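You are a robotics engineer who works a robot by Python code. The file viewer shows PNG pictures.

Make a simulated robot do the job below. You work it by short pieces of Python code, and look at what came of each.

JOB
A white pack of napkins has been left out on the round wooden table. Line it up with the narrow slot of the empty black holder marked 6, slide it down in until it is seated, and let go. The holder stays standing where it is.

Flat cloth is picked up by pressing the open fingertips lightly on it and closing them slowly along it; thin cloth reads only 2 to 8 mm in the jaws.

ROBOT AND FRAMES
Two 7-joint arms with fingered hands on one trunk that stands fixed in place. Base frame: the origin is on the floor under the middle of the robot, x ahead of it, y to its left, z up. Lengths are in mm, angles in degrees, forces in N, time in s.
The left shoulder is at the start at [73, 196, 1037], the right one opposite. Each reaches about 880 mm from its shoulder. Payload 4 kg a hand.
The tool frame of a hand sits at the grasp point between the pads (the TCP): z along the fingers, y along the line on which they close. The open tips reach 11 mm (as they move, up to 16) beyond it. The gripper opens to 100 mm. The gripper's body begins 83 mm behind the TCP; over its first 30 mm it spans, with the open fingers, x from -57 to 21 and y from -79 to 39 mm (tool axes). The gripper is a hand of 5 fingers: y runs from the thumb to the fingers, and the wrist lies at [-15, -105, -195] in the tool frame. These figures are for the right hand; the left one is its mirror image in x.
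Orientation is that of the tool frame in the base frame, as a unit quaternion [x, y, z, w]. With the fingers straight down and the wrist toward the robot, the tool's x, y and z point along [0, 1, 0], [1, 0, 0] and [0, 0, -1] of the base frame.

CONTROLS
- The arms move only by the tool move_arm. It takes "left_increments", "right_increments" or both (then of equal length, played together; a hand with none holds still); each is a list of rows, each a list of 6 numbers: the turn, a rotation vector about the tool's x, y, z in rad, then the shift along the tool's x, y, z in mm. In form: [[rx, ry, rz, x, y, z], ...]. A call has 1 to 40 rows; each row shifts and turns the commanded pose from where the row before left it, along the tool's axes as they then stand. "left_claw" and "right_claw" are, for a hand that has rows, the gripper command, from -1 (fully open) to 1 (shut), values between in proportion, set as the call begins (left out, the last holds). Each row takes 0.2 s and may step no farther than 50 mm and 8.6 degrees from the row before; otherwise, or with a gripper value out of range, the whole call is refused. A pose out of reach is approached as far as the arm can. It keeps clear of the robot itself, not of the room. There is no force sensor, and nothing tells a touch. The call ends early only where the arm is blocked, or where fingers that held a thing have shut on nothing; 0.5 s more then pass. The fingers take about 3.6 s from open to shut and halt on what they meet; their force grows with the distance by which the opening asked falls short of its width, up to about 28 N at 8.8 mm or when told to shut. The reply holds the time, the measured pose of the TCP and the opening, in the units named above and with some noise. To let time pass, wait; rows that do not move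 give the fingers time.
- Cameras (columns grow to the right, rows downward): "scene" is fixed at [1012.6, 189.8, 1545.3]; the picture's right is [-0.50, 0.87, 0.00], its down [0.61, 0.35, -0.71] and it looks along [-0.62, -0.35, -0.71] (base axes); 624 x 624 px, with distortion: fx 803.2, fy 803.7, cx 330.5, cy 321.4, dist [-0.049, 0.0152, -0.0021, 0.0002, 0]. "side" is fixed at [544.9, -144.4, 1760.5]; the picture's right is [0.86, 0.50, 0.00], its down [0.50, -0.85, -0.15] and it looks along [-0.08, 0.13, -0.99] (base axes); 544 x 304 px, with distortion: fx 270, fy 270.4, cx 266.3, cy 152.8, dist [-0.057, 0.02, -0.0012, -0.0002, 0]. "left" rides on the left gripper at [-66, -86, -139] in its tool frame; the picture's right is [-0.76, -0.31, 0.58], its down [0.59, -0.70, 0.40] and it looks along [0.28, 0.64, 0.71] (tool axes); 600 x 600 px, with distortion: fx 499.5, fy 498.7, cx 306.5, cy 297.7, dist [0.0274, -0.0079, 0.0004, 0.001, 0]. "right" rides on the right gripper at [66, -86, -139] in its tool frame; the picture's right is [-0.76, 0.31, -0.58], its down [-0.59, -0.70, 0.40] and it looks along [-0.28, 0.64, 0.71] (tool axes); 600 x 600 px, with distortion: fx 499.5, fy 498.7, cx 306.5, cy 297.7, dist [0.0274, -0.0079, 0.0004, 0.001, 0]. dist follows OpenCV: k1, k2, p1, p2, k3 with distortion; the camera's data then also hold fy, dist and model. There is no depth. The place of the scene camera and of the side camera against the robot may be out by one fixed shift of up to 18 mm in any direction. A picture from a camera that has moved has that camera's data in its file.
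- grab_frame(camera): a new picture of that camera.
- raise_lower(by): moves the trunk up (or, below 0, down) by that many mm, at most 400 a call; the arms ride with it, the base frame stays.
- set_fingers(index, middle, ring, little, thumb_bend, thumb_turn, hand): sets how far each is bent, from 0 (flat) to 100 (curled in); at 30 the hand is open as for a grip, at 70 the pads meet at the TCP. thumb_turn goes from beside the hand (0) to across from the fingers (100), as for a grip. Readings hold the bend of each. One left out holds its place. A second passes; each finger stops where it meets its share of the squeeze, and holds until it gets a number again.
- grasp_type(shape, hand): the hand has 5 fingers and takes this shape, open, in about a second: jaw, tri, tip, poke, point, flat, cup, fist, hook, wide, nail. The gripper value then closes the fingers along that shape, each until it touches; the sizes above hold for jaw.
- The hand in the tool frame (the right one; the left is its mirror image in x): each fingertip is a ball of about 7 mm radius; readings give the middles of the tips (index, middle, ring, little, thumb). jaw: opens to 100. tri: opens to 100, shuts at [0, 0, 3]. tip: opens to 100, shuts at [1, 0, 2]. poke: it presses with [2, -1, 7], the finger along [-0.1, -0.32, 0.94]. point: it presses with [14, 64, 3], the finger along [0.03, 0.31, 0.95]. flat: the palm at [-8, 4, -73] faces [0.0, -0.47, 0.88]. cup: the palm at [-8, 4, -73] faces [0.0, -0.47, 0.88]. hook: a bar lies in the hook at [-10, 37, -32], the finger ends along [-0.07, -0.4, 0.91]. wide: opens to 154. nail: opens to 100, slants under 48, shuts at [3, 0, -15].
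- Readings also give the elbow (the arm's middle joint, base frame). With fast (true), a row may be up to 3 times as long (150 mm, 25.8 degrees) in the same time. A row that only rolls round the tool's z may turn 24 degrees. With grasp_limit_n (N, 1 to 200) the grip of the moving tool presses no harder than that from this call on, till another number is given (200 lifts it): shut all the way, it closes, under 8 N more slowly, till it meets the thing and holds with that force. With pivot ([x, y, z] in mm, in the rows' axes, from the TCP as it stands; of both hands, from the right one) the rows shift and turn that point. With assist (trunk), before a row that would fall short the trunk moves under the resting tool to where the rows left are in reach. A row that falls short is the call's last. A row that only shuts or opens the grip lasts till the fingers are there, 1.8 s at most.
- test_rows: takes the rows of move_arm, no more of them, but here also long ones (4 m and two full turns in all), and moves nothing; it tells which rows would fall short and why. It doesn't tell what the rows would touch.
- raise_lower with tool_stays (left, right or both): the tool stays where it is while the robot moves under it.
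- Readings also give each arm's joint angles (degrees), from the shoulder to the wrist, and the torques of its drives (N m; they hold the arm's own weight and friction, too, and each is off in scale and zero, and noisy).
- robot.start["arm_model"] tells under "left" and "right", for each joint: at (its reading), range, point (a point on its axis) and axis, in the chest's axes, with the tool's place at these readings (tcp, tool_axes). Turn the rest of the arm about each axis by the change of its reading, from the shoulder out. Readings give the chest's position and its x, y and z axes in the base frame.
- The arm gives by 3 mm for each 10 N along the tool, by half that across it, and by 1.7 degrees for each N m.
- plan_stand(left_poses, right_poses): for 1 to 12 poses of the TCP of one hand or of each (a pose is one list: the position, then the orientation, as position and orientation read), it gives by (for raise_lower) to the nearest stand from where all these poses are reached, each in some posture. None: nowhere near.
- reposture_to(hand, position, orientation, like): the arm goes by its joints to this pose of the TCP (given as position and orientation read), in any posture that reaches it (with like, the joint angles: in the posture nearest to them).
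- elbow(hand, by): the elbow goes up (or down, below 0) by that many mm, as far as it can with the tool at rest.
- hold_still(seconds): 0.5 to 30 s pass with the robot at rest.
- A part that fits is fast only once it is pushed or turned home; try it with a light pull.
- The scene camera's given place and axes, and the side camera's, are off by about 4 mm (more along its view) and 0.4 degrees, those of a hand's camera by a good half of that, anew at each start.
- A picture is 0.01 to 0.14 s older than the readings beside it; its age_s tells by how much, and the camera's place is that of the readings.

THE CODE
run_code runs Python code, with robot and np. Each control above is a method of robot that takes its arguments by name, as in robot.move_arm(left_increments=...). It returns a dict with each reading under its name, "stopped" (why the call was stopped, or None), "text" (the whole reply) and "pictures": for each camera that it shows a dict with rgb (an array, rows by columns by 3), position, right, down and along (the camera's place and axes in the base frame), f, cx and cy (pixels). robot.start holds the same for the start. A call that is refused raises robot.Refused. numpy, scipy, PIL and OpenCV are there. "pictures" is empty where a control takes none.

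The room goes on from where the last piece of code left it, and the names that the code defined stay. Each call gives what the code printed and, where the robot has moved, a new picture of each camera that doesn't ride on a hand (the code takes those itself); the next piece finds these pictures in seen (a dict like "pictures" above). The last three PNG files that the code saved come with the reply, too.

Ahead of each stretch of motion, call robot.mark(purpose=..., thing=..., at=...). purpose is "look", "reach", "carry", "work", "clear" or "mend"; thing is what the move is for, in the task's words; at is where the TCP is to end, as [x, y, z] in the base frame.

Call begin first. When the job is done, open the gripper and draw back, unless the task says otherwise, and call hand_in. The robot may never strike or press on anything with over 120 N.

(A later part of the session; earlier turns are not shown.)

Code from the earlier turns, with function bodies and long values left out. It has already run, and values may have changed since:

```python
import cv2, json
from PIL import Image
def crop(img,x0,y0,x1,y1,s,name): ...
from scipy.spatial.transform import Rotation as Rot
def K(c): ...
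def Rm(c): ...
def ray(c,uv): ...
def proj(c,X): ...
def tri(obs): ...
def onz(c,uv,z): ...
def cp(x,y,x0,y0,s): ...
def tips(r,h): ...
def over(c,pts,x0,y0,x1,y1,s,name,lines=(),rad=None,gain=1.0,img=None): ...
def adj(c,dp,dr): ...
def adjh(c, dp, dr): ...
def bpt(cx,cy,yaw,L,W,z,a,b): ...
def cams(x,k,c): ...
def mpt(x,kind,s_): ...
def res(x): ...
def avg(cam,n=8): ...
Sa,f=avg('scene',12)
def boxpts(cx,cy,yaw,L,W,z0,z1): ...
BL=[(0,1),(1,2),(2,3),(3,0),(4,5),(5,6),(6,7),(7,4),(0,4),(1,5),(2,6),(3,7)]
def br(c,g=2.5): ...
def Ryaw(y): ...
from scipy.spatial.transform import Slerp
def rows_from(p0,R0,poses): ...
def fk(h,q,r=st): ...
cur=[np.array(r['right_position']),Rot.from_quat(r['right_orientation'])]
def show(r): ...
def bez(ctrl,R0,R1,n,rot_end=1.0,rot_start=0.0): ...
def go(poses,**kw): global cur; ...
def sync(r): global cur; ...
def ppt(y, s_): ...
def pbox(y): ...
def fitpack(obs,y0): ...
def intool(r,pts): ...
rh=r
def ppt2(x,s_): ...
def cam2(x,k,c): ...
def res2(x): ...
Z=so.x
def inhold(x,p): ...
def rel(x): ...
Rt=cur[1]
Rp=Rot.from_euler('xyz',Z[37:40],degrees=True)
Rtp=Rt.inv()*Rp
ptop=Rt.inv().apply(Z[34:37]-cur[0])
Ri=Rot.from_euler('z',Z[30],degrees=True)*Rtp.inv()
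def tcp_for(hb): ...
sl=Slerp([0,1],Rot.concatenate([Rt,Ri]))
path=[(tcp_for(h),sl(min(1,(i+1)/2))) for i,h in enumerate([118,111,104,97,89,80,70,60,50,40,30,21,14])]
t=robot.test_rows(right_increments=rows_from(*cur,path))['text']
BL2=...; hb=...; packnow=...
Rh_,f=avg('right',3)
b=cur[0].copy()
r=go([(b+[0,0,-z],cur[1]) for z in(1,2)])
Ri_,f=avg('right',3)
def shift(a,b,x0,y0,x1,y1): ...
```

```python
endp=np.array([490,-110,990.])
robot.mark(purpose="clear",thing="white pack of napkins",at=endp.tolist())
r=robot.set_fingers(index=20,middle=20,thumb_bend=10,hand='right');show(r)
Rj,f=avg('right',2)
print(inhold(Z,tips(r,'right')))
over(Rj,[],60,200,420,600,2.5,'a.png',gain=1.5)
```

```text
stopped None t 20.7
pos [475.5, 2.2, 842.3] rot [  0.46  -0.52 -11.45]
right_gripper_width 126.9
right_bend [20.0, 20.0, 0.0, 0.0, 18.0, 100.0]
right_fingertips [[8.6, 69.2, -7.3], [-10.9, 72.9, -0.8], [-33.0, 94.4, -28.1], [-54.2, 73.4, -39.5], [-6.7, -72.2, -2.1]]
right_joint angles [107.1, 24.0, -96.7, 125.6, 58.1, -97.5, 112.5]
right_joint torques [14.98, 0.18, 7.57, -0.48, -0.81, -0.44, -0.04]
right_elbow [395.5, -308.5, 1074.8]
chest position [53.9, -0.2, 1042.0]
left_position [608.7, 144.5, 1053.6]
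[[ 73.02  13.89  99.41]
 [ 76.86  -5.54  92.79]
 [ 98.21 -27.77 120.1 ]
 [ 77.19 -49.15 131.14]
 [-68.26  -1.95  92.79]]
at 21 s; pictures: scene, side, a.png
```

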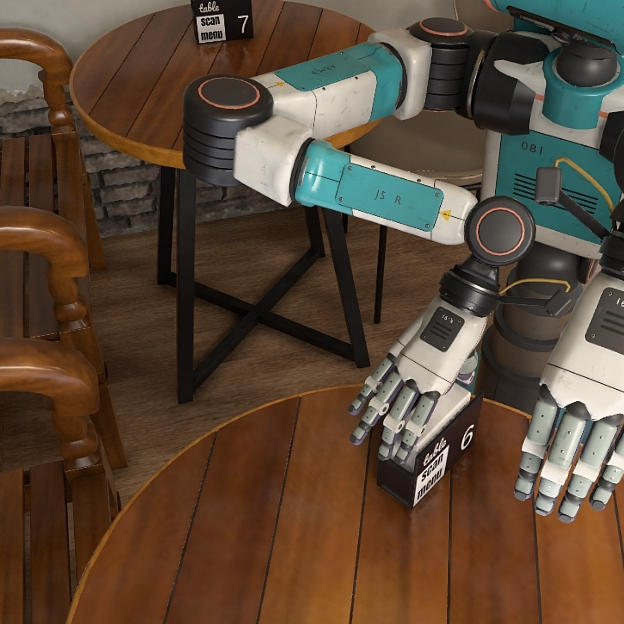

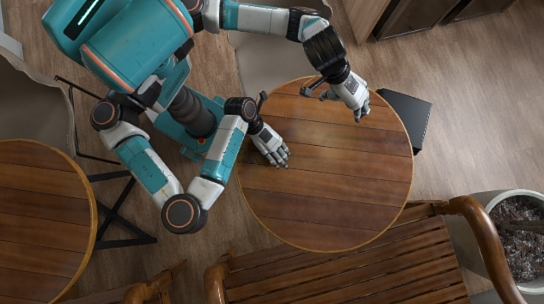

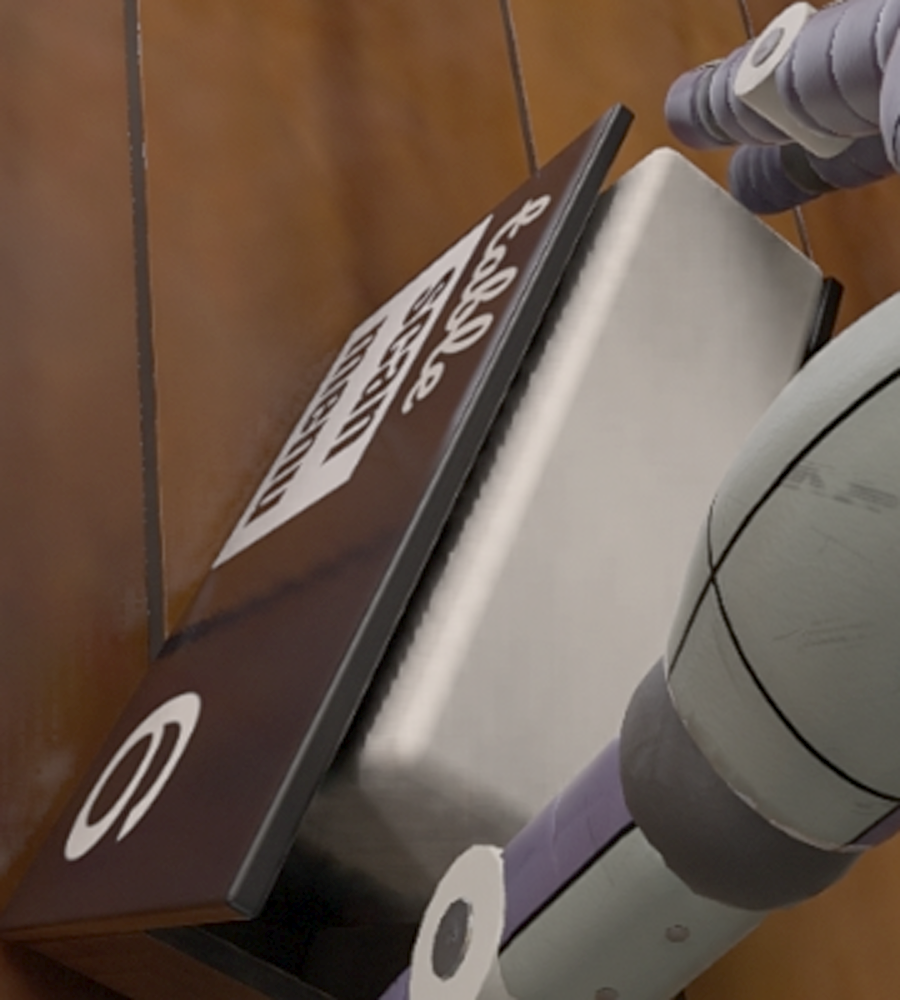

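```python
sync(r)
endp=np.array([500,-150,990.])
robot.mark(purpose="clear",thing="white pack of napkins",at=endp.tolist())
b=cur[0].copy()
path=[(b+[0,0,z],cur[1]) for z in(7,18,32)]
q=np.array([b+[0,0,32],b+[0,0,130],endp]);sl=Slerp([0,1],Rot.concatenate([cur[1],Ryaw(0)]))
for u in(.1,.22,.36,.5,.63,.75,.85,.92,.97,1): path.append(((1-u)**2*q[0]+2*u*(1-u)*q[1]+u*u*q[2],sl(u*u)))
t=robot.test_rows(right_increments=rows_from(*cur,path))['text'];print(t)
if t.startswith('every'):
    r=go(path)
    Sk,f=avg('scene',4);Dk,f=avg('side',4)
    pk=boxpts(Z[28],Z[29],Z[30],Z[25],Z[26],Z[21]+3,Z[21]+3+Z[27])
    L3=BL+[(12,13),(13,14),(14,15),(15,12)]
    Image.fromarray(np.hstack([over(Sk,[],365,355,495,520,6,None,gain=1.3),over(cam2(Z,'S',Sk),np.vstack([hb,pk]),365,355,495,520,6,None,gain=1.3,lines=L3)])).save('a.png')
    over(Dk,[],240,118,300,173,12,'b.png',gain=1.3)
    print('holder shift px',shift(Sa,Sk,412,440,470,505))
```

```text
every row is in reach
right fingertips at the last pose, as now bent (base frame): [[569.0, -142.0, 997.0], [573.0, -161.0, 991.0], [595.0, -183.0, 1018.0], [574.0, -204.0, 1030.0], [428.0, -156.0, 992.0]]
stopped None t 23.9
pos [501.1, -150.5, 990.2] rot [0.08 0.08 0.16]
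right_gripper_width 126.8
right_bend [20.0, 20.0, 0.0, 0.0, 19.0, 100.0]
right_fingertips [[8.6, 69.2, -7.3], [-10.9, 72.9, -0.8], [-33.0, 94.4, -28.1], [-54.2, 73.4, -39.5], [-6.3, -72.5, -0.7]]
right_joint angles [117.2, 54.0, -81.2, 125.8, 76.3, -90.5, 70.7]
right_joint torques [12.65, -2.24, 7.11, -2.13, -0.91, 0.1, -0.02]
right_elbow [286.9, -457.8, 1108.4]
chest position [53.9, -0.2, 1041.8]
left_position [608.7, 144.5, 1053.5]
holder shift px [0.03 0.53]
at 24 s; pictures: scene, side, a.png, b.png
```

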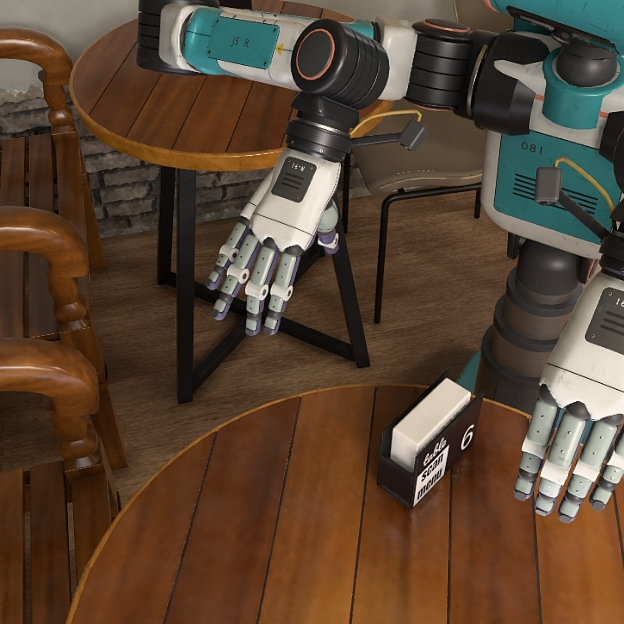

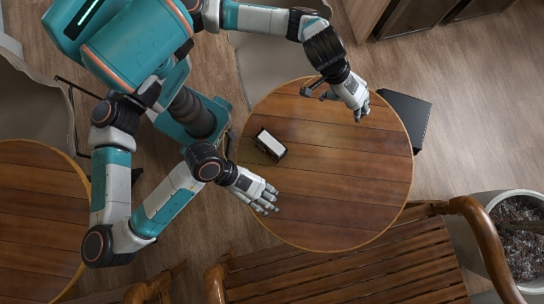

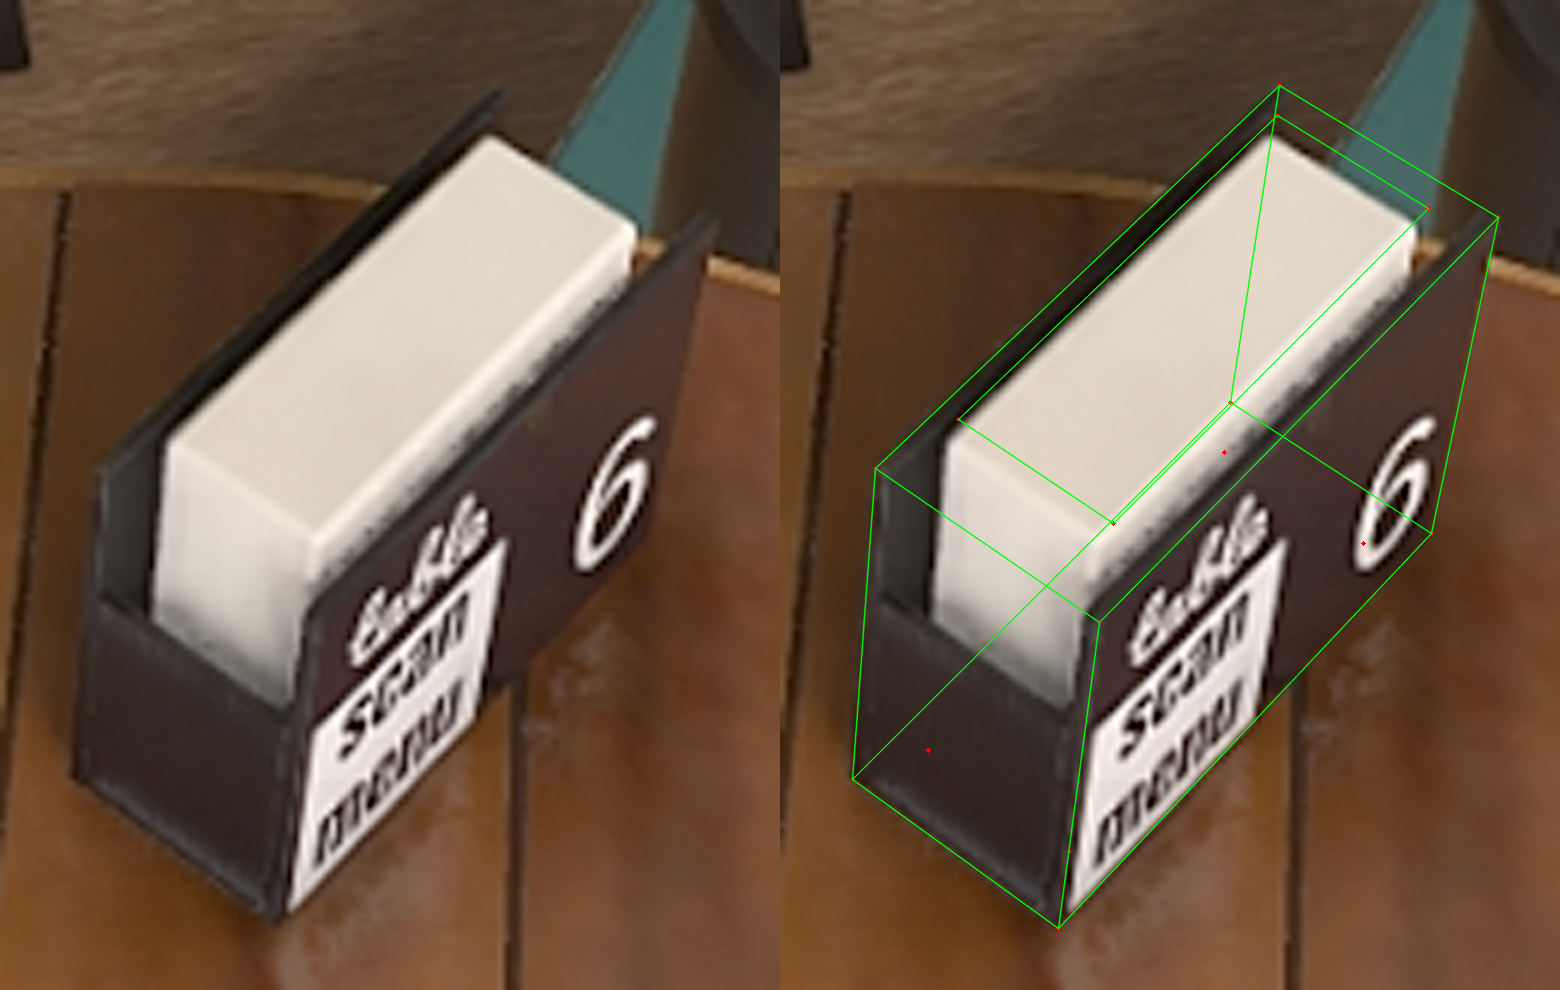

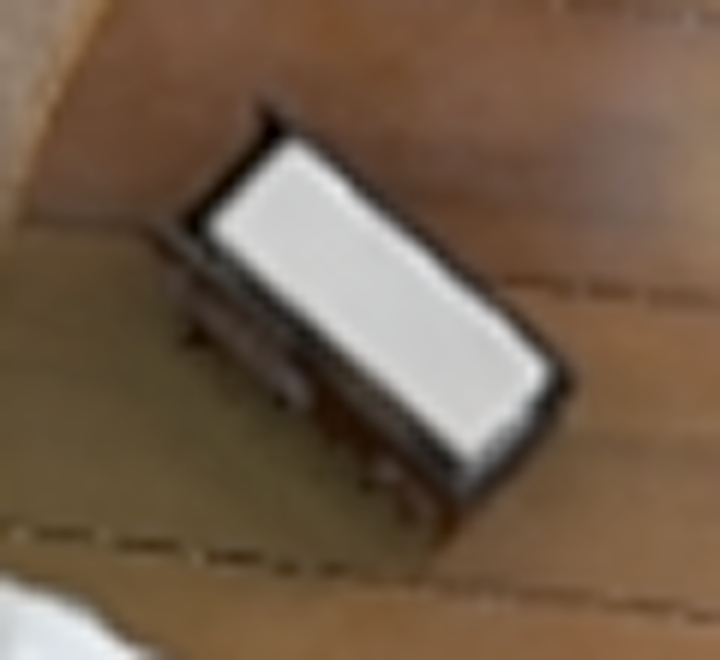

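Request:
hand_in()

```text
Handed in.
```

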